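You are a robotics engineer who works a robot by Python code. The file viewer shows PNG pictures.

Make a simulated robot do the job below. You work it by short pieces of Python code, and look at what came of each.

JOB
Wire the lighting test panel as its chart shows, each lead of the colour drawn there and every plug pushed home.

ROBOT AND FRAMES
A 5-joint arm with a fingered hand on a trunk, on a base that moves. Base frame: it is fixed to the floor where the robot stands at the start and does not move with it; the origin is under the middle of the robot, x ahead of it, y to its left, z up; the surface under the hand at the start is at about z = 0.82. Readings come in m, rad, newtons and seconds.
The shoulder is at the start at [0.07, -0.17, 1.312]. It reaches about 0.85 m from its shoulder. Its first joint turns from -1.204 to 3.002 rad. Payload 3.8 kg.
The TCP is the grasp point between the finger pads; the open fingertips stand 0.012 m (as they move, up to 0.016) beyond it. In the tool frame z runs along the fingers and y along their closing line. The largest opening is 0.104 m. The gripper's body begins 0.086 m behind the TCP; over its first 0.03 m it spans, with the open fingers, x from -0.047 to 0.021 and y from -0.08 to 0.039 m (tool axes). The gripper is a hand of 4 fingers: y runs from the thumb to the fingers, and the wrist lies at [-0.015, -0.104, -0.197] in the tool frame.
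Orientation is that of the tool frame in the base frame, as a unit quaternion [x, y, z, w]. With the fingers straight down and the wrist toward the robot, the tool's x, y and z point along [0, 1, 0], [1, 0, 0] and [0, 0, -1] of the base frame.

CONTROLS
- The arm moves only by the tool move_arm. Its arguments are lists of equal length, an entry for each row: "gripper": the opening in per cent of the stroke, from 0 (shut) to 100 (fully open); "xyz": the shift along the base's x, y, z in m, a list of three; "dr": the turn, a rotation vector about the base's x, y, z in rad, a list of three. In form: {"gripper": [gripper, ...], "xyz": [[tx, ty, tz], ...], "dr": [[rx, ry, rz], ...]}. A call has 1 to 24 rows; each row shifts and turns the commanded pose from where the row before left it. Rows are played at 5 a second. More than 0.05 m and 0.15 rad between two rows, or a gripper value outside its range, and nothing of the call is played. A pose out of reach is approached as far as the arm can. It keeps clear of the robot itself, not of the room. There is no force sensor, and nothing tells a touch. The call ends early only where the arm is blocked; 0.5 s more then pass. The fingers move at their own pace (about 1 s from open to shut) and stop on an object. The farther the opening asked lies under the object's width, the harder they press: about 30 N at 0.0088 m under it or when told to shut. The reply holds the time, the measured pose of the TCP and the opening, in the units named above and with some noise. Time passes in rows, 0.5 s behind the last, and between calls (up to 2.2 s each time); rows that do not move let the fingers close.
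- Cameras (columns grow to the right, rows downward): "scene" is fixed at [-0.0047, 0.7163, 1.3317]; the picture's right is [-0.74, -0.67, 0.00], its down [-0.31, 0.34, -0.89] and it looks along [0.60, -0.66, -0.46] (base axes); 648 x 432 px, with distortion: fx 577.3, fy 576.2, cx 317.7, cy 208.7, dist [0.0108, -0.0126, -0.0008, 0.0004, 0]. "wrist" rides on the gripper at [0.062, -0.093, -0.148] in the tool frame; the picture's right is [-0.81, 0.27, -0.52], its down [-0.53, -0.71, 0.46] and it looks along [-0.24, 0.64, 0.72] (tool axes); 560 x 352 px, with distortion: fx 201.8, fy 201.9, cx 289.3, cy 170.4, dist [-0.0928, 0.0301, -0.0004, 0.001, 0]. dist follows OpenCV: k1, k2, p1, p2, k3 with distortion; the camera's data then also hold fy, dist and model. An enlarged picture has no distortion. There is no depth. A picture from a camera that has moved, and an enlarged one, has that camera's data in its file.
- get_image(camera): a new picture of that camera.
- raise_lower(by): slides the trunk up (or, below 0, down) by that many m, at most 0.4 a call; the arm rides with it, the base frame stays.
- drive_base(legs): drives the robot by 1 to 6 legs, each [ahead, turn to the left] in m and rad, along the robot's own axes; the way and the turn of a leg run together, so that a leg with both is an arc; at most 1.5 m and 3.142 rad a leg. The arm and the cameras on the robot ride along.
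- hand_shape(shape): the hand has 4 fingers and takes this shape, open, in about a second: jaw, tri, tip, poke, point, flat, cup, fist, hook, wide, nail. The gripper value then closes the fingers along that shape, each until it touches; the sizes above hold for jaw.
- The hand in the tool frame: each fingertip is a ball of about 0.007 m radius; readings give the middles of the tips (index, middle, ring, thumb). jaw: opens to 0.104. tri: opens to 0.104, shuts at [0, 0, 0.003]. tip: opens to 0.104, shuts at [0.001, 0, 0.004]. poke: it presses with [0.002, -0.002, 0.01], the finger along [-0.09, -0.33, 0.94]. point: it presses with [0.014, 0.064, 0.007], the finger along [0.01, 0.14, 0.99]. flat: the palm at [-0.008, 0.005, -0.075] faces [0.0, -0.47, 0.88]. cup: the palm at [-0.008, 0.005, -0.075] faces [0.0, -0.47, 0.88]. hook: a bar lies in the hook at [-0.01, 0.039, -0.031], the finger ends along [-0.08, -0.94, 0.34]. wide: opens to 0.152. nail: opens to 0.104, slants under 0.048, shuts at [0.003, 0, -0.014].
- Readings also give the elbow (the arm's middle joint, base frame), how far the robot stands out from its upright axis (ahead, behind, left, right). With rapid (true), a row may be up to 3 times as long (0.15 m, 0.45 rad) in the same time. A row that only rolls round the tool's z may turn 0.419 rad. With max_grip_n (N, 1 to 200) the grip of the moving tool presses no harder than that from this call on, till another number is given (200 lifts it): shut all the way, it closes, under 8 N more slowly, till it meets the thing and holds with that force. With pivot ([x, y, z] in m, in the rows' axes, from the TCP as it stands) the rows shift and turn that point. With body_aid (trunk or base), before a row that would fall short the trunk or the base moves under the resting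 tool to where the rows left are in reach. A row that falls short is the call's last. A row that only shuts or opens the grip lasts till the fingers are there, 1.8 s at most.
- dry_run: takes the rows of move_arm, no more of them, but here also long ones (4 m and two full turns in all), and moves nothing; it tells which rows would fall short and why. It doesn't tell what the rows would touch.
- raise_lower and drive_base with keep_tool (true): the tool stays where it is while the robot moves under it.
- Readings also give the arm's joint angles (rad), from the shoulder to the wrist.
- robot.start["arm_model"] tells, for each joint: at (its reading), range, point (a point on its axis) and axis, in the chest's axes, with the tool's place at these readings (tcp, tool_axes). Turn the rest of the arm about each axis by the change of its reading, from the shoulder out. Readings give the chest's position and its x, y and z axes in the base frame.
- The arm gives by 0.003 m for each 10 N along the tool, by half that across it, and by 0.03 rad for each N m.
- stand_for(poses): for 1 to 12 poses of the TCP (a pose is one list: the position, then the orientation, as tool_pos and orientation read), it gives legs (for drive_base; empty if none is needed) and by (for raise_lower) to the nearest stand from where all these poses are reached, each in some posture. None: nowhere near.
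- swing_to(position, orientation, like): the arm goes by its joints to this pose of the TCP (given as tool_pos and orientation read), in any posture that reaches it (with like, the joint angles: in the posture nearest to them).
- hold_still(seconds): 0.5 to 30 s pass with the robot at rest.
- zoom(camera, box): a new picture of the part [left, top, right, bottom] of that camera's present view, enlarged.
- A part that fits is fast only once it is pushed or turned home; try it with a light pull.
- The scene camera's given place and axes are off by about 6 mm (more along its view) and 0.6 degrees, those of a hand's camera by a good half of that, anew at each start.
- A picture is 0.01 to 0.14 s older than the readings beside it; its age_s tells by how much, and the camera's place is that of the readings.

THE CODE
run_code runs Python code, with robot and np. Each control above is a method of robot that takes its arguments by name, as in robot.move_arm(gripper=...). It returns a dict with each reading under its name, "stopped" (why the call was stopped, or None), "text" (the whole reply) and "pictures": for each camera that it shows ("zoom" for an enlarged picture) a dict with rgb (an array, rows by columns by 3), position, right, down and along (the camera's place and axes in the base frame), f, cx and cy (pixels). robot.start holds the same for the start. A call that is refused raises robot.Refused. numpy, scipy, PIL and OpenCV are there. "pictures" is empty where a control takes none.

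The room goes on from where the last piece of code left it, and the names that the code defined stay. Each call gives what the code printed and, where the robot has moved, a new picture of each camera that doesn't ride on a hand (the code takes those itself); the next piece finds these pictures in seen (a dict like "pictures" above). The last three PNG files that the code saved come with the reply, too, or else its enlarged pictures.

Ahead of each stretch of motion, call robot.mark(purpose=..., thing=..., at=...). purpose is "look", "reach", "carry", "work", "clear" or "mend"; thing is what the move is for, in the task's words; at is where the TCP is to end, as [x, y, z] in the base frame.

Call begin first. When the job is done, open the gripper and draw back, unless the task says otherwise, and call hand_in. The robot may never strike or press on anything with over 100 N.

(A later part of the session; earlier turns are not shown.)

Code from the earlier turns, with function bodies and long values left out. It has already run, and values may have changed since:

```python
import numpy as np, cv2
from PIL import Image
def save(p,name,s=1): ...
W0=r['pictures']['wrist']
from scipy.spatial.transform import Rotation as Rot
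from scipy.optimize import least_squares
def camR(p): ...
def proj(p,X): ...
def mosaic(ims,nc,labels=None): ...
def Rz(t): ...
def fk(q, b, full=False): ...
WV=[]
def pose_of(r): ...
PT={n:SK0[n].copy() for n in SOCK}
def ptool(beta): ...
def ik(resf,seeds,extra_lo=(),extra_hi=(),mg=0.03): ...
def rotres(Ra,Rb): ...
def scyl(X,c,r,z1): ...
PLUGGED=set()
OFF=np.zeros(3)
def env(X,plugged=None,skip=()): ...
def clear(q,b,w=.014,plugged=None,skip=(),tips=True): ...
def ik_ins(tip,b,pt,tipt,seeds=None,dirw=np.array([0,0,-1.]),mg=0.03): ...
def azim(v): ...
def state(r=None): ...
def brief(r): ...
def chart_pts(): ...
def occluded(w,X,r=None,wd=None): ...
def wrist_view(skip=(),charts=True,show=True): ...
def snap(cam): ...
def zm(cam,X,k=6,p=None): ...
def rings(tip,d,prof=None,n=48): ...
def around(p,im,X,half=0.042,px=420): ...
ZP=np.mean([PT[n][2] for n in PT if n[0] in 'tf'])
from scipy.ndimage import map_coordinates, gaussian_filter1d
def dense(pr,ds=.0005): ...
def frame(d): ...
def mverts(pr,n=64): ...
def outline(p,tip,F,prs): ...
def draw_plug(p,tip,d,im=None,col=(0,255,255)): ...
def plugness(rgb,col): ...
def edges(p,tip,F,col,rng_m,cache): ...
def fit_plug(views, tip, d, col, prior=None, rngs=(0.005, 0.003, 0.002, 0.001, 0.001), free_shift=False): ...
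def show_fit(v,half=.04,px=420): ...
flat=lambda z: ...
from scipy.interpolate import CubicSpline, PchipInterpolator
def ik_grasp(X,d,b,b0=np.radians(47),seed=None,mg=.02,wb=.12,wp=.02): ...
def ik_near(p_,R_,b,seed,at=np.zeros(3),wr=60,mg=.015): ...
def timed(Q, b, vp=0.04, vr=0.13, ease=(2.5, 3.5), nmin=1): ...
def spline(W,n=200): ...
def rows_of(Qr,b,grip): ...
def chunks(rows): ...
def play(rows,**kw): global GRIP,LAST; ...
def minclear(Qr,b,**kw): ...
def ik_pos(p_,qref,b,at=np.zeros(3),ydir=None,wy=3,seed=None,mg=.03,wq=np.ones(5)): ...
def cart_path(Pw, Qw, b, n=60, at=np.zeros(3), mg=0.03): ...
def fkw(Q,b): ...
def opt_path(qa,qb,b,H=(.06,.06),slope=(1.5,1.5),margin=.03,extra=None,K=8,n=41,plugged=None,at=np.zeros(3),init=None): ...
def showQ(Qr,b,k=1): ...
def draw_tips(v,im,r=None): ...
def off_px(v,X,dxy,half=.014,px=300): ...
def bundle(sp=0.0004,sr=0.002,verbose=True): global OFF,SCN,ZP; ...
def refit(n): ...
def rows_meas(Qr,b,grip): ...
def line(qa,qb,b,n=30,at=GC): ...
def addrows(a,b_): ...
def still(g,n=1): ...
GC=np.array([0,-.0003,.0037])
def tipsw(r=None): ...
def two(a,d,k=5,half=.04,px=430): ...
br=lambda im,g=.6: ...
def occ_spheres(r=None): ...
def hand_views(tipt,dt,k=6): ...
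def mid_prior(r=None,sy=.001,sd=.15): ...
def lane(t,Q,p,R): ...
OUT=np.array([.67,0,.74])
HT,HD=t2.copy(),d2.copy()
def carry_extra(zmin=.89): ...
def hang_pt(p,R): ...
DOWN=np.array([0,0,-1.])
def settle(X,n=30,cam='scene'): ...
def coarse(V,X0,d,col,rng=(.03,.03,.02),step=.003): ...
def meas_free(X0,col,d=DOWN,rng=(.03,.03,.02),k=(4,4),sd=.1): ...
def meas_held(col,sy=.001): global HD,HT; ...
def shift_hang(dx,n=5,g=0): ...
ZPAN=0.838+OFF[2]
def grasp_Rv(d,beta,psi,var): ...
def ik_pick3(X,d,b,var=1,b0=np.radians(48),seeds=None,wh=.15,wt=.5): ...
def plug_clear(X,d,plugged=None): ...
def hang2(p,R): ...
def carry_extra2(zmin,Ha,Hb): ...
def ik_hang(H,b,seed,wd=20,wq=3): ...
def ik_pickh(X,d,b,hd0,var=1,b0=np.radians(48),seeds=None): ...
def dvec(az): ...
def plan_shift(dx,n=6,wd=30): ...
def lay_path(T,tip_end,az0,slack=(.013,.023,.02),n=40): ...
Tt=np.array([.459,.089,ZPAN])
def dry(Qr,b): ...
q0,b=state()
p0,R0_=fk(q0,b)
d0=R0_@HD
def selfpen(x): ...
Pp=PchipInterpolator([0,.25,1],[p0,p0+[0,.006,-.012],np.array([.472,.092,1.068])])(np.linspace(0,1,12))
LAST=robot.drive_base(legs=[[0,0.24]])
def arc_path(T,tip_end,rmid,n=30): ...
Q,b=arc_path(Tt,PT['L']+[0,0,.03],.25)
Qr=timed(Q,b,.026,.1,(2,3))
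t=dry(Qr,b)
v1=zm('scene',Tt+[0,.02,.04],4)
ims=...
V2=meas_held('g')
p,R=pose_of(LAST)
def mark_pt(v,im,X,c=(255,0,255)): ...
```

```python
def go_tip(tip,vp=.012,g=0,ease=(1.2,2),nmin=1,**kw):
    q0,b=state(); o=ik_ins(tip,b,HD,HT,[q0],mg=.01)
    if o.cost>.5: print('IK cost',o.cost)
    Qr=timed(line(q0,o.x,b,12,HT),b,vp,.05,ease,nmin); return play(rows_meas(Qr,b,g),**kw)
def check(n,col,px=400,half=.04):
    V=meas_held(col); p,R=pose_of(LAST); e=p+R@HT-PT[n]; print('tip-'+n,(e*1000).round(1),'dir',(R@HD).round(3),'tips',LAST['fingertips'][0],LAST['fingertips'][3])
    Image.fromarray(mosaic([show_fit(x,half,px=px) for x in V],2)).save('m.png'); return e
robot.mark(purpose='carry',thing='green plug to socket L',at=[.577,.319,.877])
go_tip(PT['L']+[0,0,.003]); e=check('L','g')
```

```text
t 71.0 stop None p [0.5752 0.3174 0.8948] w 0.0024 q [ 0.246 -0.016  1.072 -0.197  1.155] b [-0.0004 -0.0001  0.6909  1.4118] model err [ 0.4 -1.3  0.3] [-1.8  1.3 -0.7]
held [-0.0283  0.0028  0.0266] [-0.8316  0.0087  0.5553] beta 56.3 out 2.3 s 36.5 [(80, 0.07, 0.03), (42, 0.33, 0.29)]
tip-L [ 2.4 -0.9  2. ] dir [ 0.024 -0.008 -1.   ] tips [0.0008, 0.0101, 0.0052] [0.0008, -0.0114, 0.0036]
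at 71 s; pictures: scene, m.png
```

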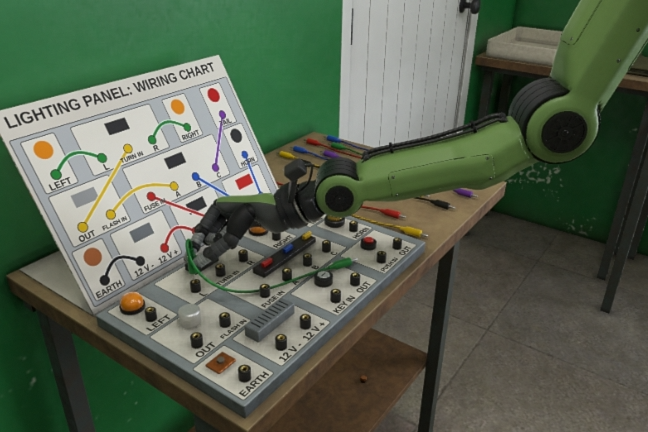

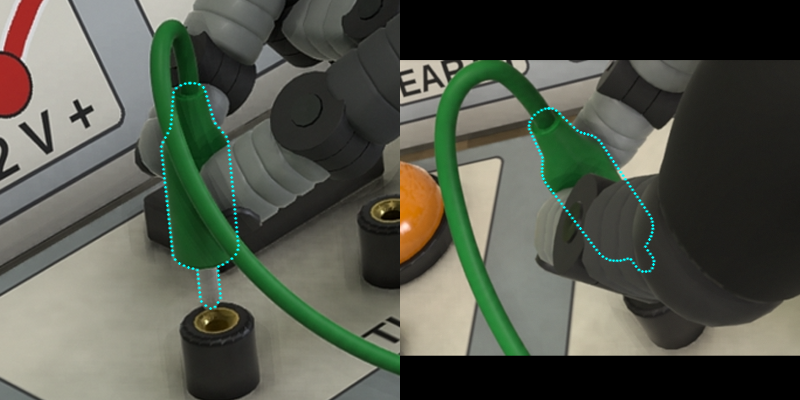

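```python
raw=robot.get_image(camera='wrist')['pictures']['wrist']; p,R=pose_of(LAST)
print(R.T@(raw['position']-p),(camR(raw)@R).round(4))
p,R=pose_of(robot.start); print(R.T@(W0['position']-p),(camR(W0)@R).round(4))
def fit_plug(views,tip,d,col,prior=None,rngs=(.005,.003,.002,.001,.001)):
    tip=np.array(tip,float); F=frame(d/np.linalg.norm(d)); caches=[{} for v in views]; tip0=tip.copy(); d0=F[:,2].copy(); nv=len(views); sh=np.zeros((nv,2))
    def TT(v,tip,F,s):
        a,B=(v['T'][0]@tip+v['T'][1],v['T'][0]@F) if 'T' in v else (tip,F)
        return a+s[0]*v['right']+s[1]*v['down'],B
    for rg in rngs:
        E=[edges(v,*TT(v,tip,F,s),col,rg,c) for v,c,s in zip(views,caches,sh)]
        def mk(x):
            F2=F@Rot.from_rotvec([x[3],x[4],0]).as_matrix(); return tip+x[:3]+(F2[:,2]-F[:,2])*.026,F2
        fs=max(1,rg/.001)
        def f(x):
            t2,F2=mk(x); r=[]; S=x[5:].reshape(nv,2)
            for v,(V,n,e,sc),s in zip(views,E,S):
                if len(V)>1:
                    a,B=TT(v,t2,F2,s); z=np.sum((proj(v,V@B.T+a)-e)*n,1)/sc/.0002/fs; z=np.sign(z)*np.sqrt(np.log1p(z*z))*fs; r.append(z*.4*v.get('wt',1))
                r.append(s/v.get('ss',1e-5))
            r+=[(t2-tip0)/.01,(F2[:,2]-d0)/.5]
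            if prior: r.append(prior(t2,F2[:,2]))
            return np.concatenate(r)
        o=least_squares(f,np.r_[np.zeros(5),sh.ravel()],x_scale=[.001]*3+[.03]*2+[.001]*(2*nv)); tip,F=mk(o.x); sh=o.x[5:].reshape(nv,2)
    info=[]
    for v,(V,n,e,sc),s in zip(views,E,sh):
        a,B=TT(v,tip,F,s); rr=np.sum((proj(v,V@B.T+a)-e)*n,1)/sc*1000 if len(V)>1 else np.zeros(1); info.append((len(V),round(float(np.median(np.abs(rr))),2),(s*1000).round(1).tolist())); v['_e']=e; v['_pose']=(a,B[:,2])
    return tip,F[:,2],info
def mid_prior(r=None,sy=.0005,sd=.06):
    ft=np.array((r or LAST)['fingertips']); m=(ft[0]+ft[3])/2+[0,.0004,0]
    return lambda t,dd: np.array([(t-dd*((t-m)@dd)-m)[1]/sy,dd[1]/sd])
def meas_held(col):
    global HT,HD
    V=hand_views(HT,HD); V[0]['ss']=.0008; V[1]['ss']=.0004; V[1]['wt']=.7; t2,d2,info=fit_plug(V,HT,HD,col,mid_prior(),rngs=(.004,.003,.002,.001,.001))
    ft=np.array(LAST['fingertips']); m=(ft[0]+ft[3])/2; c=t2-d2*((t2-m)@d2)
    print('held',t2,d2,'beta %.1f out %.1f s %.1f y %.1f'%(np.degrees(np.arctan2(-d2[0],d2[2])),(c-m)@OUT*1000,(t2-m)@d2*1000,(c-m)[1]*1000),info); HT,HD=t2,d2; return V
def check(n,col,px=400,half=.04):
    V=meas_held(col); a,dd=V[0]['_pose']; e=a-PT[n]; print('tip-'+n,(e*1000).round(1),'dir',dd.round(3),'tips',LAST['fingertips'][0],LAST['fingertips'][3])
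    Image.fromarray(mosaic([show_fit(x,half,px=px) for x in V],2)).save('m.png'); return e
e=check('L','g',600,.035)
```

```text
[ 0.0612 -0.0929 -0.1473] [[-0.8115  0.2737 -0.5165]
 [-0.5314 -0.7134  0.4568]
 [-0.2434  0.645   0.7243]]
[ 0.0608 -0.0939 -0.1479] [[-0.812   0.2758 -0.5143]
 [-0.5309 -0.7152  0.4547]
 [-0.2425  0.6423  0.7271]]
held [-0.0277 -0.      0.0257] [-0.8277 -0.0168  0.5609] beta 55.9 out 1.7 s 35.5 y 1.2 [(80, 0.09, [-1.5, 0.2]), (49, 0.13, [0.4, -0.3])]
tip-L [0.6 0.2 2.7] dir [-0.     0.002 -1.   ] tips [0.0008, 0.0101, 0.0052] [0.0008, -0.0114, 0.0036]
at 71 s; pictures: m.png
```

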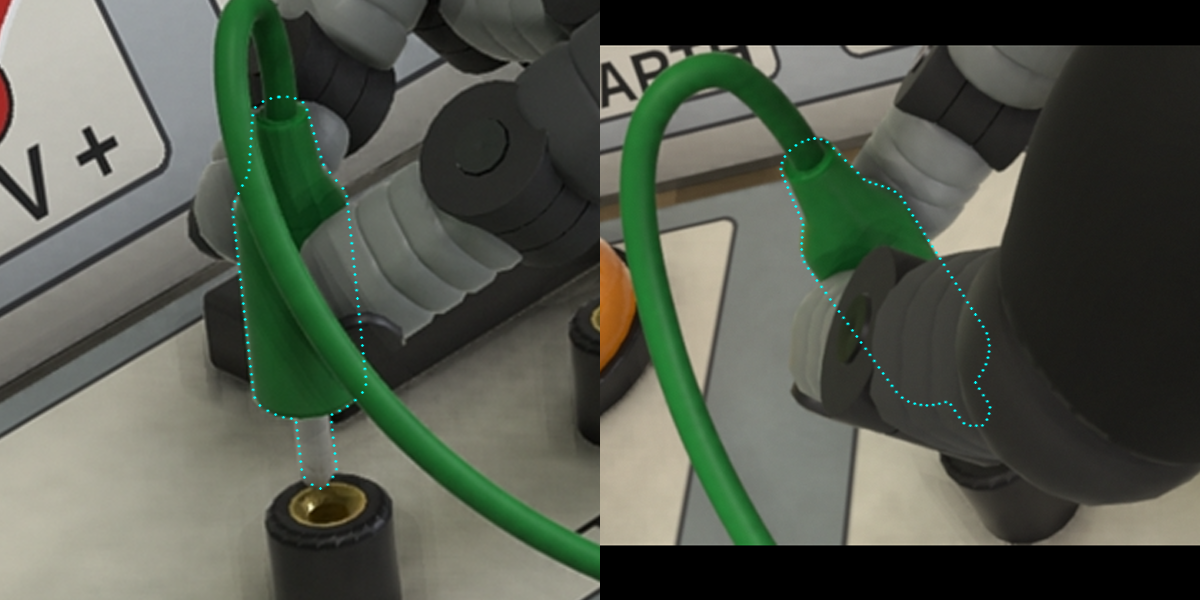

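```python
MS=[(np.array([.0608,-.0939,-.1479]),camR(W0)@pose_of(robot.start)[1])]
def add_mount():
    raw=robot.get_image(camera='wrist')['pictures']['wrist']; p,R=pose_of(LAST); MS.append((R.T@(raw['position']-p),camR(raw)@R)); return raw
add_mount()
def nudge(dx,vp=.005,g=0,ddir=None,nmin=1,pre=None,post=None,**kw):
    q0,b=state(); p,R=fk(q0,b); o=ik_ins(p+R@HT+dx,b,HD,HT,[q0],dirw=R@HD if ddir is None else R@HD+ddir,mg=.01)
    if o.cost>.5: print('IK cost',o.cost)
    Qr=timed(line(q0,o.x,b,8,HT),b,vp,.04,(1,1.2),nmin); rows=rows_of(Qr,b,g)
    if pre: rows=addrows(pre,rows)
    if post: rows=addrows(rows,post)
    return play(rows,**kw)
robot.mark(purpose='work',thing='green plug into socket L',at=[.577,.319,.877])
nudge(np.array([-e[0],-e[1],-.011])); add_mount(); e=check('L','g')
```

```text
t 72.6 stop None p [0.5743 0.3179 0.8847] w 0.0027 q [ 0.26  -0.016  1.011 -0.148  1.157] b [-0.0008 -0.0002  0.6909  1.4118] model err [ 0.2 -0.7  0.6] [ 0.6  0.2 -0.6]
held [-0.0265  0.0001  0.0235] [-0.8309 -0.0135  0.5563] beta 56.2 out -0.2 s 35.6 y 1.3 [(84, 0.1, [-1.8, -0.1]), (51, 0.26, [0.4, -0.2])]
tip-L [ 0.  -0.2 -4.8] dir [ 0.004  0.001 -1.   ] tips [0.0041, 0.0093, 0.0052] [0.0022, -0.0108, 0.0025]
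at 73 s; pictures: scene, m.png
```

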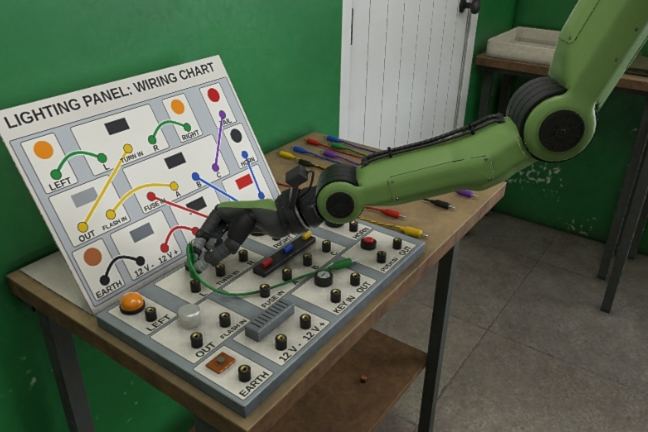

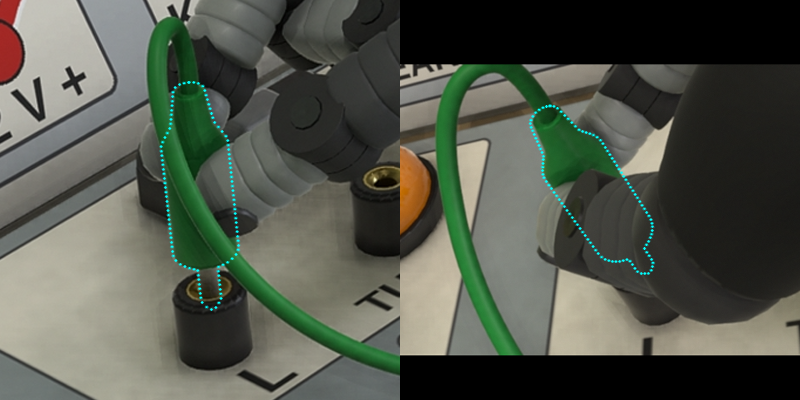

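```python
p,R=pose_of(LAST); outw=R@np.cross([0,1.,0],HD); print(outw)
nudge(np.array([0,0,-.007])-outw*.0008,vp=.004); add_mount(); e=check('L','g')
```

```text
[0.1261 0.9919 0.0015]
t 73.7 stop None p [0.5757 0.3166 0.8803] w 0.0028 q [ 0.265 -0.014  0.983 -0.119  1.159] b [-0.0006 -0.0011  0.6909  1.4118] model err [1.  0.1 0.4] [-0.3 -1.  -0.6]
held [-0.0252 -0.0004  0.0247] [-0.831  -0.0256  0.5557] beta 56.2 out 2.9 s 32.9 y 0.6 [(86, 0.12, [-0.5, -0.3]), (56, 0.15, [0.1, 0.0])]
tip-L [ 0.5 -0.6 -8.7] dir [-0.002  0.005 -1.   ] tips [0.0006, 0.0108, 0.0051] [0.0004, -0.0112, 0.0029]
at 74 s; pictures: scene, m.png
```

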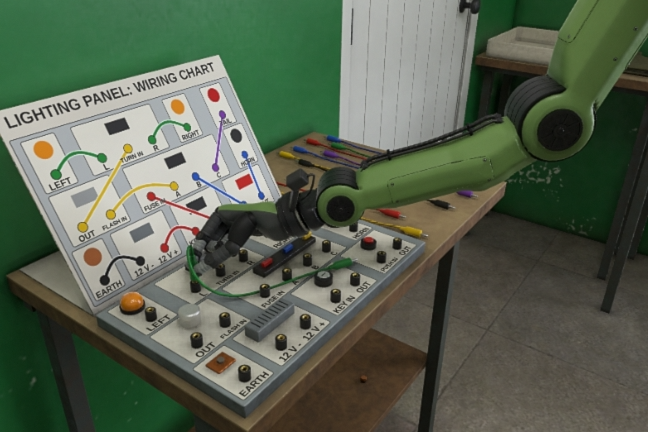

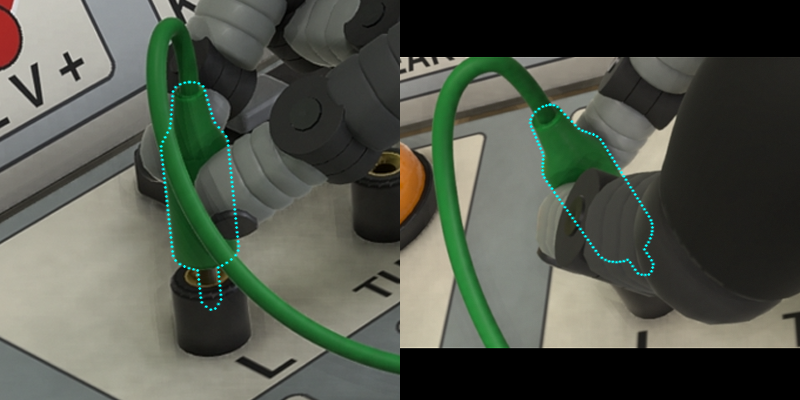

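```python
nudge(np.array([0,0,-.006]),vp=.004); add_mount(); e=check('L','g',560,.032)
```

```text
t 74.8 stop None p [0.5758 0.3173 0.8763] w 0.0028 q [ 0.276 -0.014  0.949 -0.096  1.159] b [-0.0005 -0.0011  0.6909  1.4117] model err [0.5 0.3 1.2] [-0.3 -1.  -0.8]
held [-0.0255 -0.0006  0.0252] [-0.8349 -0.0179  0.5502] beta 56.6 out 2.9 s 34.0 y 0.2 [(83, 0.12, [0.3, -0.4]), (56, 0.19, [-0.1, 0.2])]
tip-L [ -0.1  -0.2 -13.1] dir [ 0.005 -0.003 -1.   ] tips [0.0006, 0.0108, 0.0051] [0.002, -0.0111, 0.003]
at 76 s; pictures: scene, m.png
```

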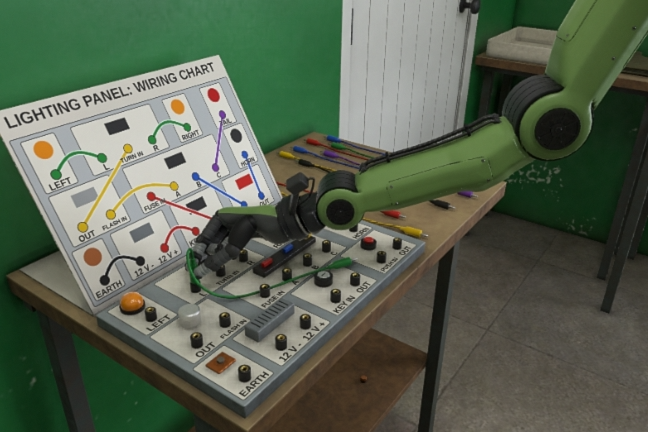

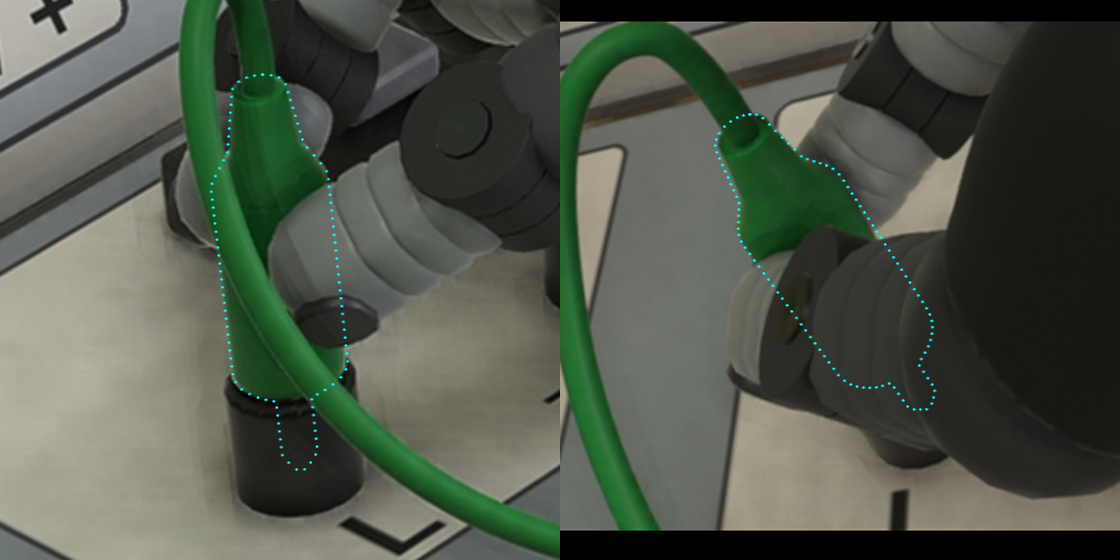

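```python
nudge(np.array([0,0,-.003]),vp=.003); add_mount(); e=check('L','g',560,.032)
def depth(n,col,occ=True):
    v=zm('scene',PT[n]+[0,0,.012],6); v['occ']=occ_spheres() if occ else None
    t,dd,info=fit_plug([v],PT[n]-[0,0,.0125],DOWN,col,lambda t,dd:np.r_[(dd-DOWN)/.01,(t-PT[n])[:2]/.0002],rngs=(.004,.002,.001,.001)); print(n,'depth mm',round((PT[n][2]-t[2])*1000,2),info); return v,PT[n][2]-t[2]
depth('L','g');
```

```text
t 76.6 stop None p [0.5755 0.3174 0.876 ] w 0.0028 q [ 0.279 -0.014  0.937 -0.084  1.159] b [-0.0013 -0.0018  0.6909  1.4117] model err [0.9 1.  2.2] [-0.4 -0.7 -0.2]
held [-0.0268 -0.0002  0.0243] [-0.8377 -0.0234  0.5457] beta 56.9 out 1.8 s 34.3 y 0.8 [(83, 0.11, [-0.8, -0.4]), (54, 0.12, [0.2, -0.0])]
tip-L [  0.6  -0.8 -14. ] dir [ 0.001 -0.006 -1.   ] tips [0.0006, 0.0108, 0.0051] [0.0013, -0.0112, 0.003]
L depth mm 13.37 [(79, 0.12, [0.0, -0.0])]
at 77 s; pictures: scene, m.png
```

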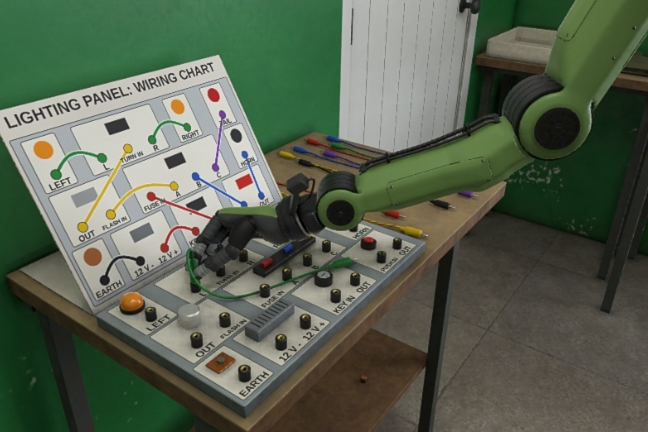

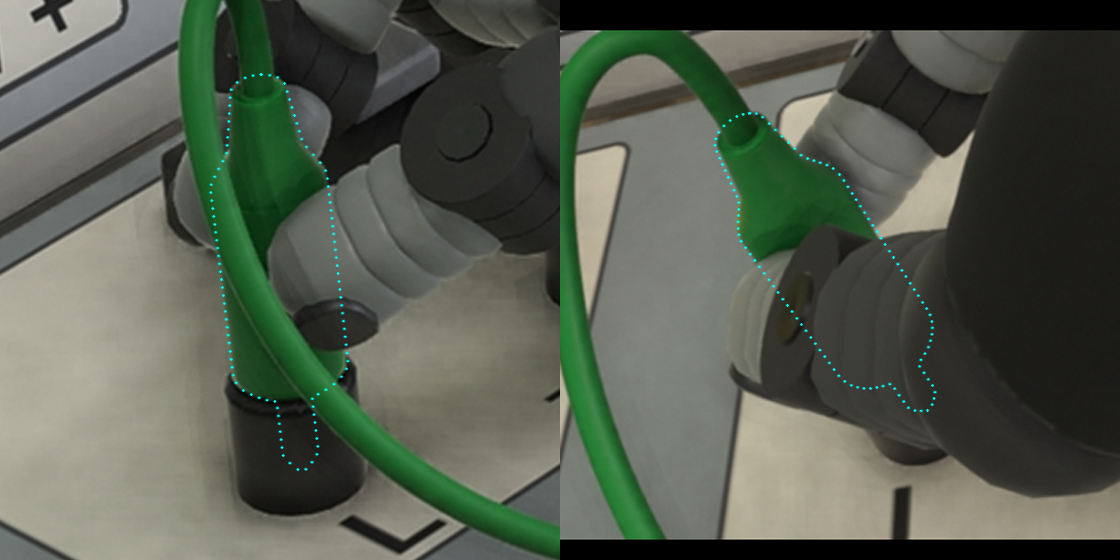

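```python
robot.mark(purpose='work',thing='light pull on the green plug in L',at=[.576,.318,.878])
nudge(np.array([0,0,.0082+.002]),vp=.005); add_mount(); v,dp=depth('L','g')
Image.fromarray(show_fit(v,.032,400)).save('m.png')
# loose plug
v=zm('scene',np.array([.46,.125,ZPAN+.007]),6); best=None
for az in (-70,-85,-100,-115):
    X0,s=coarse([v],np.array([.457,.10,ZPAN+.0065]),dvec(az),'g',(.03,.03,0),.002)
    if best is None or s>best[0]: best=(s,X0,az)
print(best)
t2,d2,info=fit_plug([v],best[1],dvec(best[2]),'g',lambda t,d:np.array([((t-d*.014)[2]-ZPAN-.0065)/.0002,d[2]/.05])); print(t2,d2,azim(d2),info); P2=(t2,d2)
Image.fromarray(mosaic([show_fit(depth('L','g')[0],.032,400),show_fit(v,.06,400)],2)).save('m.png')
```

```text
t 77.7 stop None p [0.5741 0.3178 0.8765] w 0.0024 q [ 0.265 -0.016  0.979 -0.126  1.157] b [-0.0005  0.0007  0.6911  1.4113] model err [ 1.5 -0.7  0.3] [ 0.7 -1.6  1.5]
L depth mm 13.45 [(86, 0.14, [0.0, -0.0])]
(np.float64(8.919545530894828), array([0.453 , 0.108 , 0.8459]), -115)
[0.4557 0.1086 0.8454] [-0.2725 -0.9615 -0.0352] -105.82462620307814 [(125, 0.17, [-0.0, 0.0])]
L depth mm 13.39 [(84, 0.14, [0.0, -0.0])]
at 79 s; pictures: scene, m.png
```

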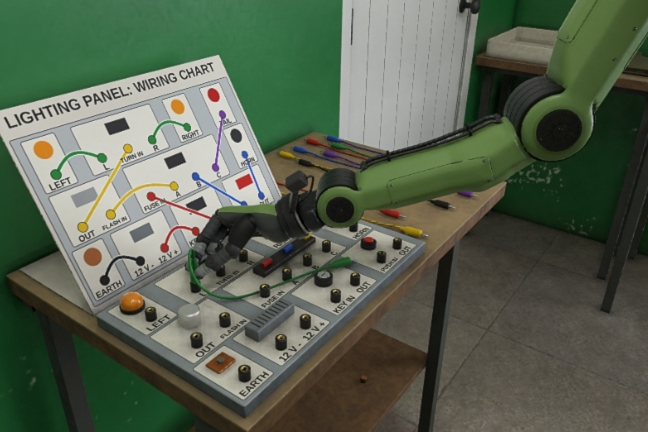

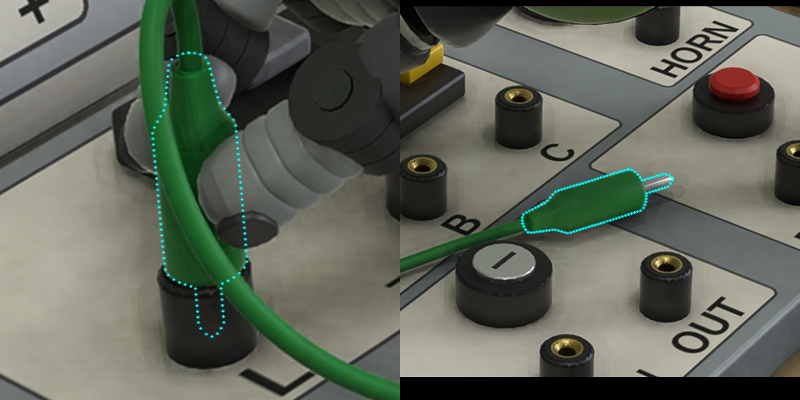

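```python
GS=0.029
q0,b=state(); b[3]=1.4118; Xg=P2[0]-P2[1]*GS+[0,0,.002]
o=ik_pickh(Xg,P2[1],b,1.5,b0=np.radians(46),seeds=[np.r_[s,1.55,.85,0] for s in ([.3,.6,.7,-1.8,1.5],[-.1,.6,1.3,-1.8,1.3])]); print(o.cost,o.x[:6],np.degrees(o.x[6:])); qg=o.x[:5]; bb=np.array([b[0],b[1],o.x[5],b[3]])
PLUGGED.add('L'); print(clear(qg,bb,.024,skip=['panel']))
HDn=ptool(np.radians(50)); HTn=GC+HDn*.03
o2=ik_ins(PT['LEFT']-[0,0,.0132],bb,HDn,HTn,[np.array([-.1,.7,1,0,2])]); print(o2.cost,o2.x,azim(fk(o2.x,bb)[1][:,2]),clear(o2.x,bb,.02,skip=['LEFT']))
pg,Rg=fk(qg,bb); qh=ik_pos(pg+[0,0,.06],qg,bb,ydir=Rg[:,1],wy=6); print(qh,fk(qh,b)[0],np.degrees(rotres(fk(qh,bb)[1],Rg)))
p0,R0_=fk(q0,b); qr=ik_pos(p0-R0_[:,2]*.035+[0,0,.03],q0,b); 
Q=opt_path(qr,qh,b,H=(.04,.0),slope=(1,0),margin=.05); Q=np.r_[spline([q0,qr],30),Q[1:]]; Q=gaussian_filter1d(Q,6,axis=0,mode='nearest'); Q[0]=q0; Q[-1]=qh
Qr=timed(Q,b,.045,.14,(2.5,3)); showQ(Qr,b,2); print(minclear(Qr[2:],b,w=.026),dry(Qr[:25],b))
```

```text
0.5399270280216858 [-0.2349  0.5625  1.4868 -1.9471  1.4889  1.5131] [50.0375 -0.3294]
(0.0087, 'B', [0.004, 0.028, -0.025])
3.603474590491435e-26 [-0.2062  0.7389  1.0261  0.0691  1.9794] 110.15321705204877 (0.0026, 'lampL', [0.001, 0.017, 0.004])
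[-0.4787  0.6856  1.9189 -1.9771  1.7614] [ 0.4172 -0.246   0.9111] [ 12.9766 -10.5864   4.7721]
[[ 0.573  0.315  0.883  0.246 -0.012  1.009 -0.111  1.16 ]
 [ 0.57   0.281  0.935  0.098  0.032  1.277 -0.071  1.197]
 [ 0.565  0.209  0.956 -0.051  0.159  1.628 -0.434  1.306]
 [ 0.549  0.127  0.942 -0.169  0.306  1.83  -0.776  1.396]
 [ 0.53   0.05   0.927 -0.255  0.427  1.947 -1.074  1.471]
 [ 0.508 -0.025  0.917 -0.322  0.524  2.012 -1.341  1.542]
 [ 0.484 -0.097  0.912 -0.377  0.598  2.031 -1.577  1.61 ]
 [ 0.456 -0.166  0.91  -0.425  0.65   2.007 -1.778  1.677]
 [ 0.428 -0.225  0.91  -0.465  0.679  1.948 -1.929  1.739]
 [ 0.417 -0.246  0.911 -0.479  0.686  1.919 -1.977  1.761]]
(0, 18, (0.0112, 'L', [0.001, 0.02, 0.004])) every row is in reach
fingertips at the last pose, as now bent (base frame): [[0.421, -0.256, 0.908], [0.425, -0.231, 0.967], [0.412, -0.234, 0.98], [0.41, -0.238, 0.907]]
at 79 s; pictures: scene
```

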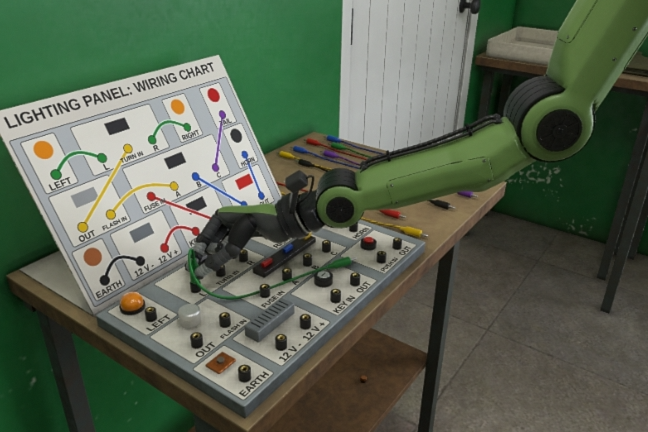

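```python
for hd in (1.5,1.55,1.6,1.65,1.7):
    bb=np.array([b[0],b[1],hd,b[3]]); o=ik_grasp(Xg,P2[1],bb,np.radians(47),seed=qg,mg=.02); print(hd,round(o.cost,2),o.x[:5],np.degrees(o.x[5:]))
```

```text
1.5 0.35 [-0.2454  0.5625  1.517  -1.9331  1.5063] [52.0594 -0.3958]
1.55 0.07 [-0.2066  0.5629  1.3994 -1.9823  1.4449] [44.5621  0.1443]
1.6 5.51 [-0.2528  0.574   1.4028 -1.9871  1.5106] [44.5023  2.8445]
1.65 22.33 [-0.3104  0.5836  1.4216 -1.9871  1.6016] [45.8905  5.9542]
1.7 48.57 [-0.3655  0.5898  1.4353 -1.9871  1.6956] [47.5427  9.0519]
at 79 s; pictures: none, as the robot has not moved
```

```python
robot.mark(purpose='clear',thing='green plug in socket L',at=[float(x) for x in fk(qr,b)[0]])
Qa=timed(spline([q0,qr],30),b,.02,.1,(1.5,0)); 
play(addrows(still(24),rows_of(Qa,b,24)))
q0,b=state(); robot.mark(purpose='reach',thing='loose plug of the first green lead',at=[float(x) for x in pg])
Q=opt_path(q0,qh,b,H=(.03,.0),slope=(1,0),margin=.05); Qr=timed(Q,b,.045,.14,(1.5,3)); print(minclear(Qr,b,w=.026),dry(Qr[:25],b))
play(rows_meas(Qr,b,23))
LAST=robot.drive_base(legs=[[0,(1.515-b[2])/.985]]); brief(LAST); add_mount()
w=snap('wrist'); save(w,'w.png',1.3); depth('L','g',False);
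```

```text
t 81.5 stop None p [0.5703 0.2883 0.9257] w 0.0243 q [ 0.126  0.019  1.203 -0.01   1.18 ] b [-0.0007  0.0004  0.691   1.4114] model err [ 0.1 -0.5 -0.8] [-1.3 -0.1  0. ]
(0, 18, (0.0329, 'L', [0.0, -0.02, 0.003])) every row is in reach
fingertips at the last pose, as now bent (base frame): [[0.426, -0.264, 0.91], [0.42, -0.232, 0.957], [0.408, -0.234, 0.971], [0.404, -0.23, 0.906]]
t 85.5 stop None p [ 0.4178 -0.2464  0.9105] w 0.0236 q [-0.48   0.686  1.92  -1.976  1.765] b [0.0001 0.0001 0.6909 1.4129] model err [ 0.   0.3 -1.7] [0.8 0.9 2.2]
t 88.0 stop None p [0.4632 0.144  0.9108] w 0.0236 q [-0.48   0.686  1.922 -1.977  1.765] b [ 0.0009 -0.0003  1.526   1.4121] model err [-0.6  0.  -0.9] [ 0.  -1.3 -0.9]
L depth mm 13.35 [(111, 0.11, [0.0, -0.0])]
at 88 s; pictures: scene, w.png
```

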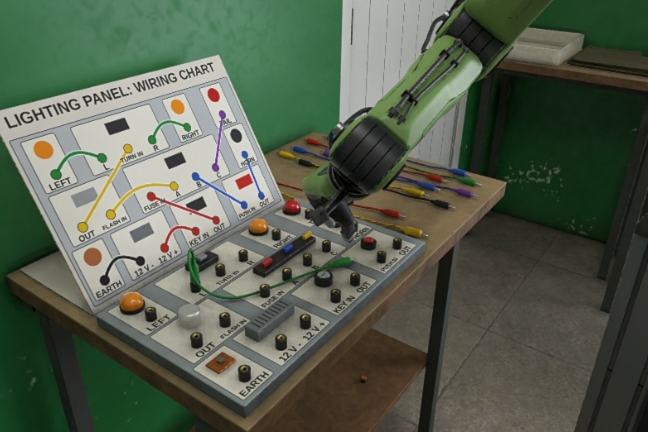

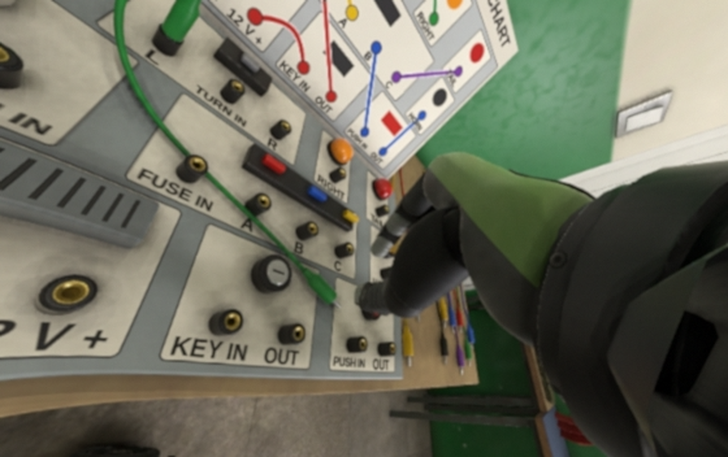

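```python
w=wrist_view(show=False); bundle(verbose=False); ZPAN=0.838+OFF[2]
def meas_lying(t,d,col,z=None,sd=.05):
    V=[zm('scene',t-d*.026,6),zm('wrist',t-d*.026,6)]; V[1]['ss']=.0004; V[1]['wt']=.7
    for v in V: v['occ']=occ_spheres()
    pr=(lambda t_,d_:np.array([((t_-d_*.014)[2]-z)/.0005,d_[2]/sd])) if z else None
    t2,d2,info=fit_plug(V,t,d,col,pr,rngs=(.004,.003,.002,.001,.001)); print('lying',t2,'az %.1f el %.1f'%(azim(d2),np.degrees(np.arcsin(d2[2]))),'moved',((t2-t)*1000).round(1),info)
    Image.fromarray(mosaic([show_fit(v,.05,380) for v in V],2)).save('m.png'); return t2,d2
P2=meas_lying(*P2,'g',ZPAN+.0065); print(ZPAN)
def plan_descend(t,d,up=.002,b0=47,hs=.02,w=.024):
    q0,b=state(); X=t-d*GS+[0,0,up]; o=ik_grasp(X,d,b,np.radians(b0),seed=qg,mg=.03); q1=o.x[:5]; print('grasp',round(o.cost,2),q1,np.degrees(o.x[5:]),clear(q1,b,w,skip=['panel','table']))
    p1,R1=fk(q1,b); qa=ik_pos(X+[0,0,hs],q1,b,at=GC,ydir=R1[:,1],wy=8); print('rot at 2cm',np.degrees(rotres(fk(qa,b)[1],R1)))
    Q=np.r_[line(q0,qa,b,20),line(qa,q1,b,12)[1:]] if np.linalg.norm(fk(q0,b)[0]-p1)>hs*1.8 else line(q0,q1,b,20)
    Qr=timed(Q,b,[.02,.018,.009],.1,(1.5,2)); return Qr,b,o.x[5]
Qr,b,BETA=plan_descend(*P2); showQ(Qr,b); print(dry(Qr,b),minclear(Qr,b,w=.024,skip=['panel']))
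```

```text
['TURN 2.7', 'R 2.7', 'RIGHT 2.8', 'C 2.9', 'B 3.0', 'A 3.0', 'FUSE 2.9', 'VP 2.7', 'KIN 3.0', 'KOUT 2.9', 'PIN 2.6', 'POUT 2.5', 'cH 2.0', 'cP 2.1', 'cT 1.7']
lying [0.4558 0.106  0.8463] az -108.7 el 0.8 moved [ 0.1 -2.6  0.8] [(126, 0.18, [-0.0, 0.0]), (125, 0.12, [1.0, -0.2])]
0.8404457166942174
grasp 0.87 [-0.2114  0.5586  1.4309 -1.9771  1.5103] [50.9275  1.0544] (0.0089, 'key', [0.0, -0.025, -0.025])
rot at 2cm [ 6.5894 -5.093   2.7409]
[[ 0.464  0.144  0.912 -0.48   0.686  1.922 -1.977  1.765]
 [ 0.464  0.143  0.906 -0.459  0.672  1.885 -1.98   1.745]
 [ 0.465  0.139  0.888 -0.397  0.633  1.771 -1.983  1.689]
 [ 0.466  0.136  0.872 -0.339  0.602  1.657 -1.978  1.639]
 [ 0.466  0.136  0.86  -0.269  0.577  1.535 -1.982  1.568]
 [ 0.466  0.136  0.853 -0.224  0.562  1.454 -1.979  1.523]
 [ 0.466  0.136  0.851 -0.211  0.559  1.431 -1.977  1.51 ]]
every row is in reach
fingertips at the last pose, as now bent (base frame): [[0.483, 0.127, 0.848], [0.469, 0.159, 0.893], [0.463, 0.154, 0.91], [0.446, 0.139, 0.849]] (6, 7, (0.0089, 'key', [0.0, -0.025, -0.025]))
at 88 s; pictures: scene, m.png
```

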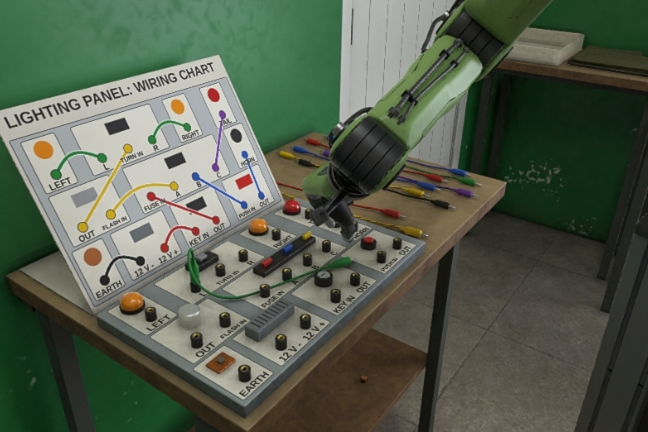

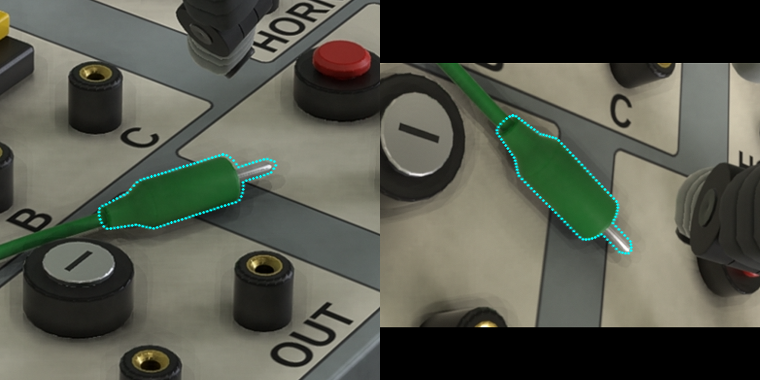

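```python
bundle()
for v in WV: print((v['d']*1000).round(2),len(v['obs']))
print(np.array([m[0] for m in MS])*1000)
Rm=Rot.from_matrix([m[1] for m in MS]); print(((Rm*Rm.mean().inv()).as_rotvec()*1000).round(1))
raw=robot.get_image(camera='wrist')['pictures']['wrist']; print(raw['position'],WV[-1]['pos'],raw['age_s'])
Image.fromarray(np.zeros((8,8,3),np.uint8)).save('m.png')
```

```text
scene [ 0.0068 -0.0027  0.0035 -0.0115 -0.0008 -0.0079] [0.0012 0.0008 0.0011 0.0007 0.0012 0.0007]
wrist [ 0.0009 -0.0001 -0.0064 -0.0014 -0.0017  0.0085] [0.0004 0.0004 0.0005 0.0013 0.0012 0.0012]
maxres [0.8 2.2 0.5 0.5 0.8 0.7 0.2 0.9 0.7] cost 24.1
A [0.5007 0.2144 0.8554] [0.0005 0.0004 0.0005] ZP 0.8265913127091651
[-0.   -0.26  0.02  0.52  0.39  0.82] 21
[ 0.05 -0.05  0.13  0.98  1.1  -0.16] 16
[ 0.02  0.09  0.18 -0.4  -0.44 -0.61] 13
[ 0.18 -0.05  0.    0.53  0.73 -0.35] 6
[ 0.44  0.2   0.11 -0.02 -0.6  -0.34] 10
[-1.32 -0.08 -0.62 -1.12 -1.87  1.89] 15
[[  60.8     -93.9    -147.9   ]
 [  61.2454  -92.8541 -147.2712]
 [  61.942   -92.7416 -148.1015]
 [  62.484   -93.2654 -147.5458]
 [  62.0176  -94.2549 -146.6608]
 [  60.6984  -93.6872 -147.2796]
 [  61.6358  -92.6636 -148.2934]
 [  60.3534  -91.7523 -148.6116]]
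[[ 2.3  2.1 -1.8]
 [-0.5 -0.9 -2. ]
 [ 1.1 -1.6  1.5]
 [ 1.2  1.3  1. ]
 [ 0.4  2.2 -0.8]
 [-2.7  0.1 -1.2]
 [-1.2 -2.7 -0.1]
 [-0.6 -0.4  3.4]]
[0.3822 0.275  1.0129] [0.3822 0.275  1.0129] 0.048
at 88 s; pictures: m.png
```

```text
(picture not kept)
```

```python
bundle(sp=.0008,verbose=False); ZPAN=ZP-.0065+.020; print(PT['A'],ZP,ZPAN)
P2=meas_lying(*P2,'g',ZPAN+.0065)
Qr,b,BETA=plan_descend(*P2,up=.002)
play(rows_meas(Qr,b,23)); add_mount()
def straddle(t,d):
    T_=tipsw(); c=T_.mean(0)-(t-d*GS); y=np.cross([0,0,1.],d); y/=np.linalg.norm(y); print('centre along/side/up mm',(np.array([c@d,c@y,c[2]])*1000).round(1),'tips z',T_[:,2]); two(t,d,px=380); return c
straddle(*P2);
```

```text
[0.5007 0.2146 0.8549] 0.8260998126396778 0.8395998126396779
lying [0.4555 0.1054 0.8458] az -110.2 el 2.1 moved [-0.3 -0.7 -0.4] [(110, 0.16, [-0.0, 0.0]), (124, 0.11, [0.9, -0.3])]
grasp 2.46 [-0.2136  0.5578  1.4289 -1.9771  1.5427] [53.1506  1.8464] (0.0089, 'key', [0.0, -0.025, -0.025])
rot at 2cm [ 6.6314 -5.1644  2.6718]
t 89.5 stop None p [0.4646 0.1373 0.8507] w 0.0242 q [-0.209  0.559  1.429 -1.983  1.536] b [-0.0008 -0.0006  1.526   1.4115] model err [-0.4  1.4  0.1] [0.6 3.  0.4]
centre along/side/up mm [-1.5 -1.9  3.9] tips z [0.848  0.8493]
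at 90 s; pictures: scene, m.png
```

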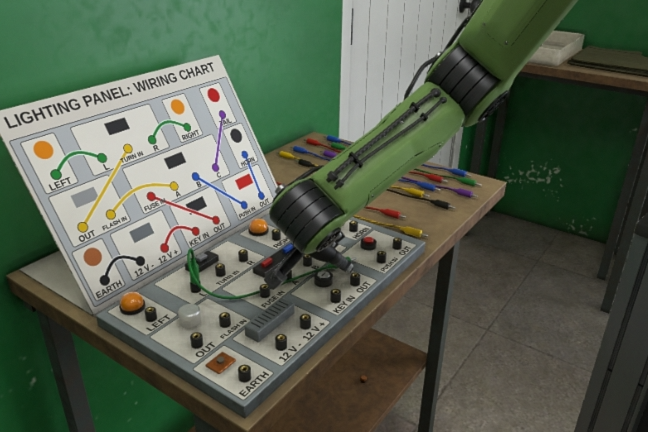

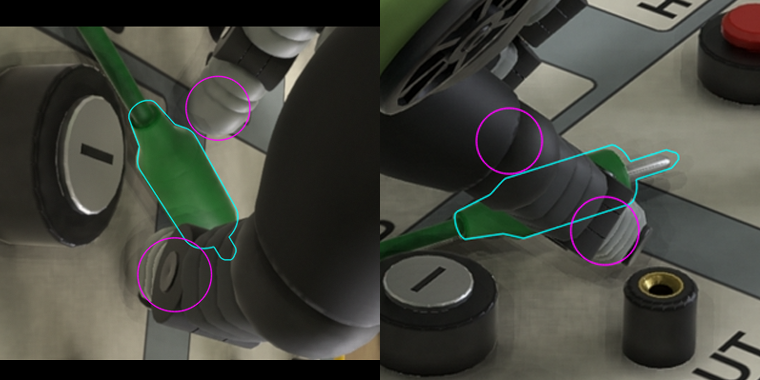

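```python
def pinch_lift(t,d,c,col,lift=.035,dz=-.0006,lat=np.zeros(3)):
    global HT,HD
    y=np.cross([0,0,1.],d); y/=np.linalg.norm(y); dx=-y*(c@y)*.7+[0,0,dz]
    play(addrows(dict(gripper=[GRIP],xyz=[dx.tolist()],dr=[[0.,0,0]]),still(0)),max_grip_n=20)
    p,R=pose_of(LAST); HT=R.T@(t-p); HD=R.T@d; ft=np.array(LAST['fingertips']); m=(ft[0]+ft[3])/2; print(ft[0],ft[3])
    HT[1]+=(m-(HT-HD*GS))[1]
    q0,b=state(); p0,_=fk(q0,b); q1=ik_pos(p0+[0,0,lift]+lat,q0,b,mg=.04)
    play(rows_of(timed(line(q0,q1,b),b,.014,.08,(2,1.5)),b,0)); add_mount()
    V=meas_held(col); print(LAST['fingertips'][0],LAST['fingertips'][3]); Image.fromarray(mosaic([show_fit(x,.04,380) for x in V],2)).save('m.png')
robot.mark(purpose='carry',thing='second plug of the first green lead to socket LEFT',at=[.568,.40,.90])
pinch_lift(P2[0],P2[1],tipsw().mean(0)-(P2[0]-P2[1]*GS),'g',lat=np.array([.003,.008,0]))
```

```text
t 90.4 stop None p [0.4691 0.1352 0.8524] w 0.0052 q [-0.209  0.564  1.426 -1.981  1.536] b [-0.0006 -0.0008  1.526   1.4114] model err [ 0.8 -0.1  1. ] [-2.9  0.1  1.2]
[-0.0002  0.0133  0.0061] [-0.0014 -0.0138  0.0029]
t 92.0 stop None p [0.4716 0.1442 0.884 ] w 0.0047 q [-0.349  0.632  1.7   -1.96   1.464] b [-0.0003 -0.0016  1.526   1.4114] model err [1.3 3.  0.4] [ 0.5 -1.7  0.4]
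held [-0.0231 -0.0009  0.0225] [-0.8068 -0.0073  0.5908] beta 53.8 out 1.7 s 29.9 y 0.4 [(49, 0.08, [-0.3, 0.7]), (59, 0.12, [0.2, 0.0])]
[0.0009, 0.0098, 0.0042] [-0.001, -0.0121, 0.0027]
at 92 s; pictures: scene, m.png
```

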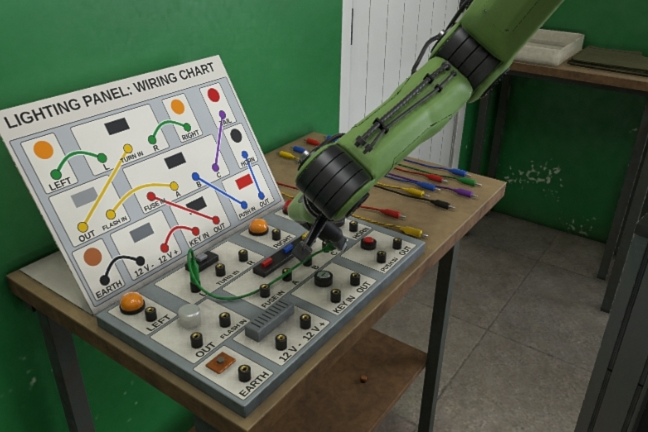

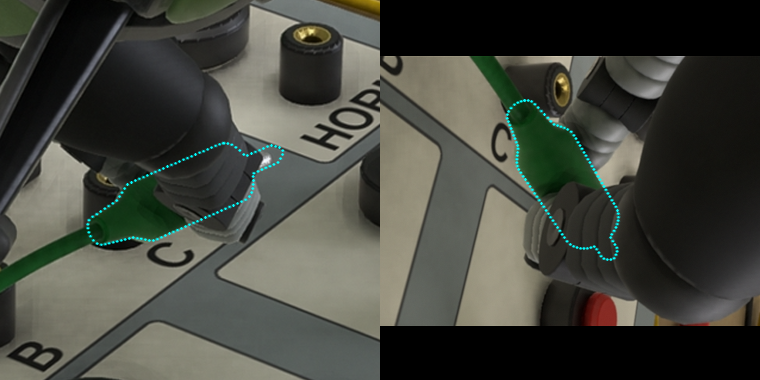

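```python
def via_extra(vias,wt=25,zmin=None):
    def ex(t,Q,p,R):
        r=[selfpen(Q)*60]
        for tt,X in vias:
            i=int(round(tt*(len(t)-1))); r.append((p[i]-X)*wt)
        tip=p+R@HT; D=np.min(list(env(tip).values()),0); r.append(np.maximum(0,np.minimum(.025,D[0]+t*.3)-D)*150)
        return np.concatenate(r)
    return ex
q0,b=state()
o=ik_ins(PT['LEFT']+[0,0,.028],b,HD,HT,[np.array([-.2,.7,1.1,0,2])]); q1=o.x; print(o.cost,q1,azim(fk(q1,b)[1][:,2]))
o2=ik_ins(PT['LEFT']-[0,0,.0134],b,HD,HT,[q1]); print(clear(o2.x,b,.016,skip=['LEFT']),clear(o2.x,b,.016,skip=['LEFT','lampL']))
Q=opt_path(q0,q1,b,H=(.05,.05),slope=(1,1),margin=.04,extra=via_extra([(.4,np.array([.475,.28,.99])),(.72,np.array([.505,.385,.995]))]))
Qr=timed(Q,b,.035,.13,(2,3)); showQ(Qr,b,2); print(minclear(Qr,b),dry(Qr[:25],b)); _,Rr,_=fkw(Qr,b); print((Rr@HD)[::2].round(2))
```

```text
2.720362022971429e-26 [-0.3008  0.8473  1.0935  0.1823  2.0937] 116.04914518994512
(0.0034, 'lampL', [0.001, 0.015, 0.004]) (0.0062, 'L', [0.0, -0.025, -0.065])
[[ 0.47   0.141  0.884 -0.349  0.632  1.7   -1.96   1.464]
 [ 0.475  0.156  0.902 -0.406  0.682  1.822 -1.921  1.485]
 [ 0.48   0.197  0.933 -0.49   0.785  1.999 -1.798  1.538]
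 [ 0.48   0.244  0.961 -0.553  0.905  2.106 -1.626  1.602]
 [ 0.481  0.3    0.981 -0.593  1.036  2.119 -1.375  1.686]
 [ 0.493  0.358  0.985 -0.592  1.127  1.989 -1.005  1.795]
 [ 0.514  0.393  0.971 -0.545  1.104  1.763 -0.609  1.899]
 [ 0.541  0.404  0.948 -0.457  1.001  1.487 -0.24   1.99 ]
 [ 0.563  0.402  0.923 -0.349  0.887  1.207  0.07   2.066]
 [ 0.57   0.399  0.915 -0.301  0.847  1.093  0.182  2.094]]
(18, 19, (0.026, 'L', [-0.025, -0.007, -0.05])) every row is in reach
fingertips at the last pose, as now bent (base frame): [[0.576, 0.406, 0.913], [0.59, 0.351, 0.943], [0.595, 0.335, 0.933], [0.558, 0.394, 0.912]]
[[-0.13 -0.99 -0.01]
 [-0.03 -1.   -0.1 ]
 [ 0.16 -0.95 -0.26]
 [ 0.34 -0.85 -0.41]
 [ 0.48 -0.69 -0.55]
 [ 0.52 -0.5  -0.7 ]
 [ 0.41 -0.34 -0.85]
 [ 0.23 -0.19 -0.95]
 [ 0.06 -0.05 -1.  ]
 [ 0.   -0.   -1.  ]]
at 92 s; pictures: scene
```

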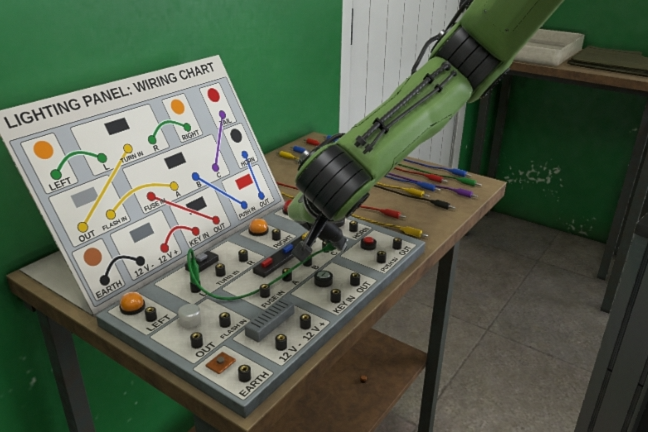

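```python
Q=opt_path(q0,q1,b,H=(.05,.05),slope=(1,1),margin=.04,K=9,extra=via_extra([(.3,np.array([.55,.23,1.02])),(.55,np.array([.635,.36,1.11])),(.8,np.array([.59,.405,1.0]))],40))
Qr=timed(Q,b,.04,.14,(2,3)); showQ(Qr,b,2); print(minclear(Qr,b),dry(Qr[:25],b)); _,Rr,_=fkw(Qr,b); print((Rr@HD)[::2].round(2))
```

```text
[[ 0.475  0.145  0.891 -0.356  0.65   1.725 -1.963  1.469]
 [ 0.507  0.176  0.943 -0.401  0.785  1.881 -1.963  1.506]
 [ 0.542  0.217  0.999 -0.437  0.953  1.992 -1.918  1.553]
 [ 0.578  0.265  1.047 -0.445  1.115  2.012 -1.814  1.605]
 [ 0.614  0.321  1.088 -0.436  1.256  1.958 -1.636  1.667]
 [ 0.628  0.378  1.084 -0.456  1.321  1.852 -1.28   1.764]
 [ 0.613  0.402  1.039 -0.474  1.262  1.735 -0.918  1.849]
 [ 0.595  0.41   0.994 -0.461  1.154  1.59  -0.574  1.925]
 [ 0.583  0.409  0.956 -0.41   1.022  1.399 -0.237  1.999]
 [ 0.575  0.403  0.925 -0.334  0.894  1.182  0.07   2.068]
 [ 0.57   0.399  0.915 -0.301  0.847  1.093  0.182  2.094]]
(21, 22, (0.026, 'L', [-0.025, -0.007, -0.05])) every row is in reach
fingertips at the last pose, as now bent (base frame): [[0.576, 0.406, 0.913], [0.59, 0.35, 0.943], [0.595, 0.335, 0.933], [0.558, 0.394, 0.912]]
[[-0.13 -0.99 -0.01]
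 [-0.06 -1.   -0.07]
 [ 0.1  -0.98 -0.17]
 [ 0.27 -0.93 -0.24]
 [ 0.41 -0.86 -0.29]
 [ 0.56 -0.74 -0.38]
 [ 0.61 -0.57 -0.55]
 [ 0.53 -0.42 -0.74]
 [ 0.36 -0.28 -0.89]
 [ 0.16 -0.13 -0.98]
 [ 0.02 -0.01 -1.  ]]
at 92 s; pictures: scene
```

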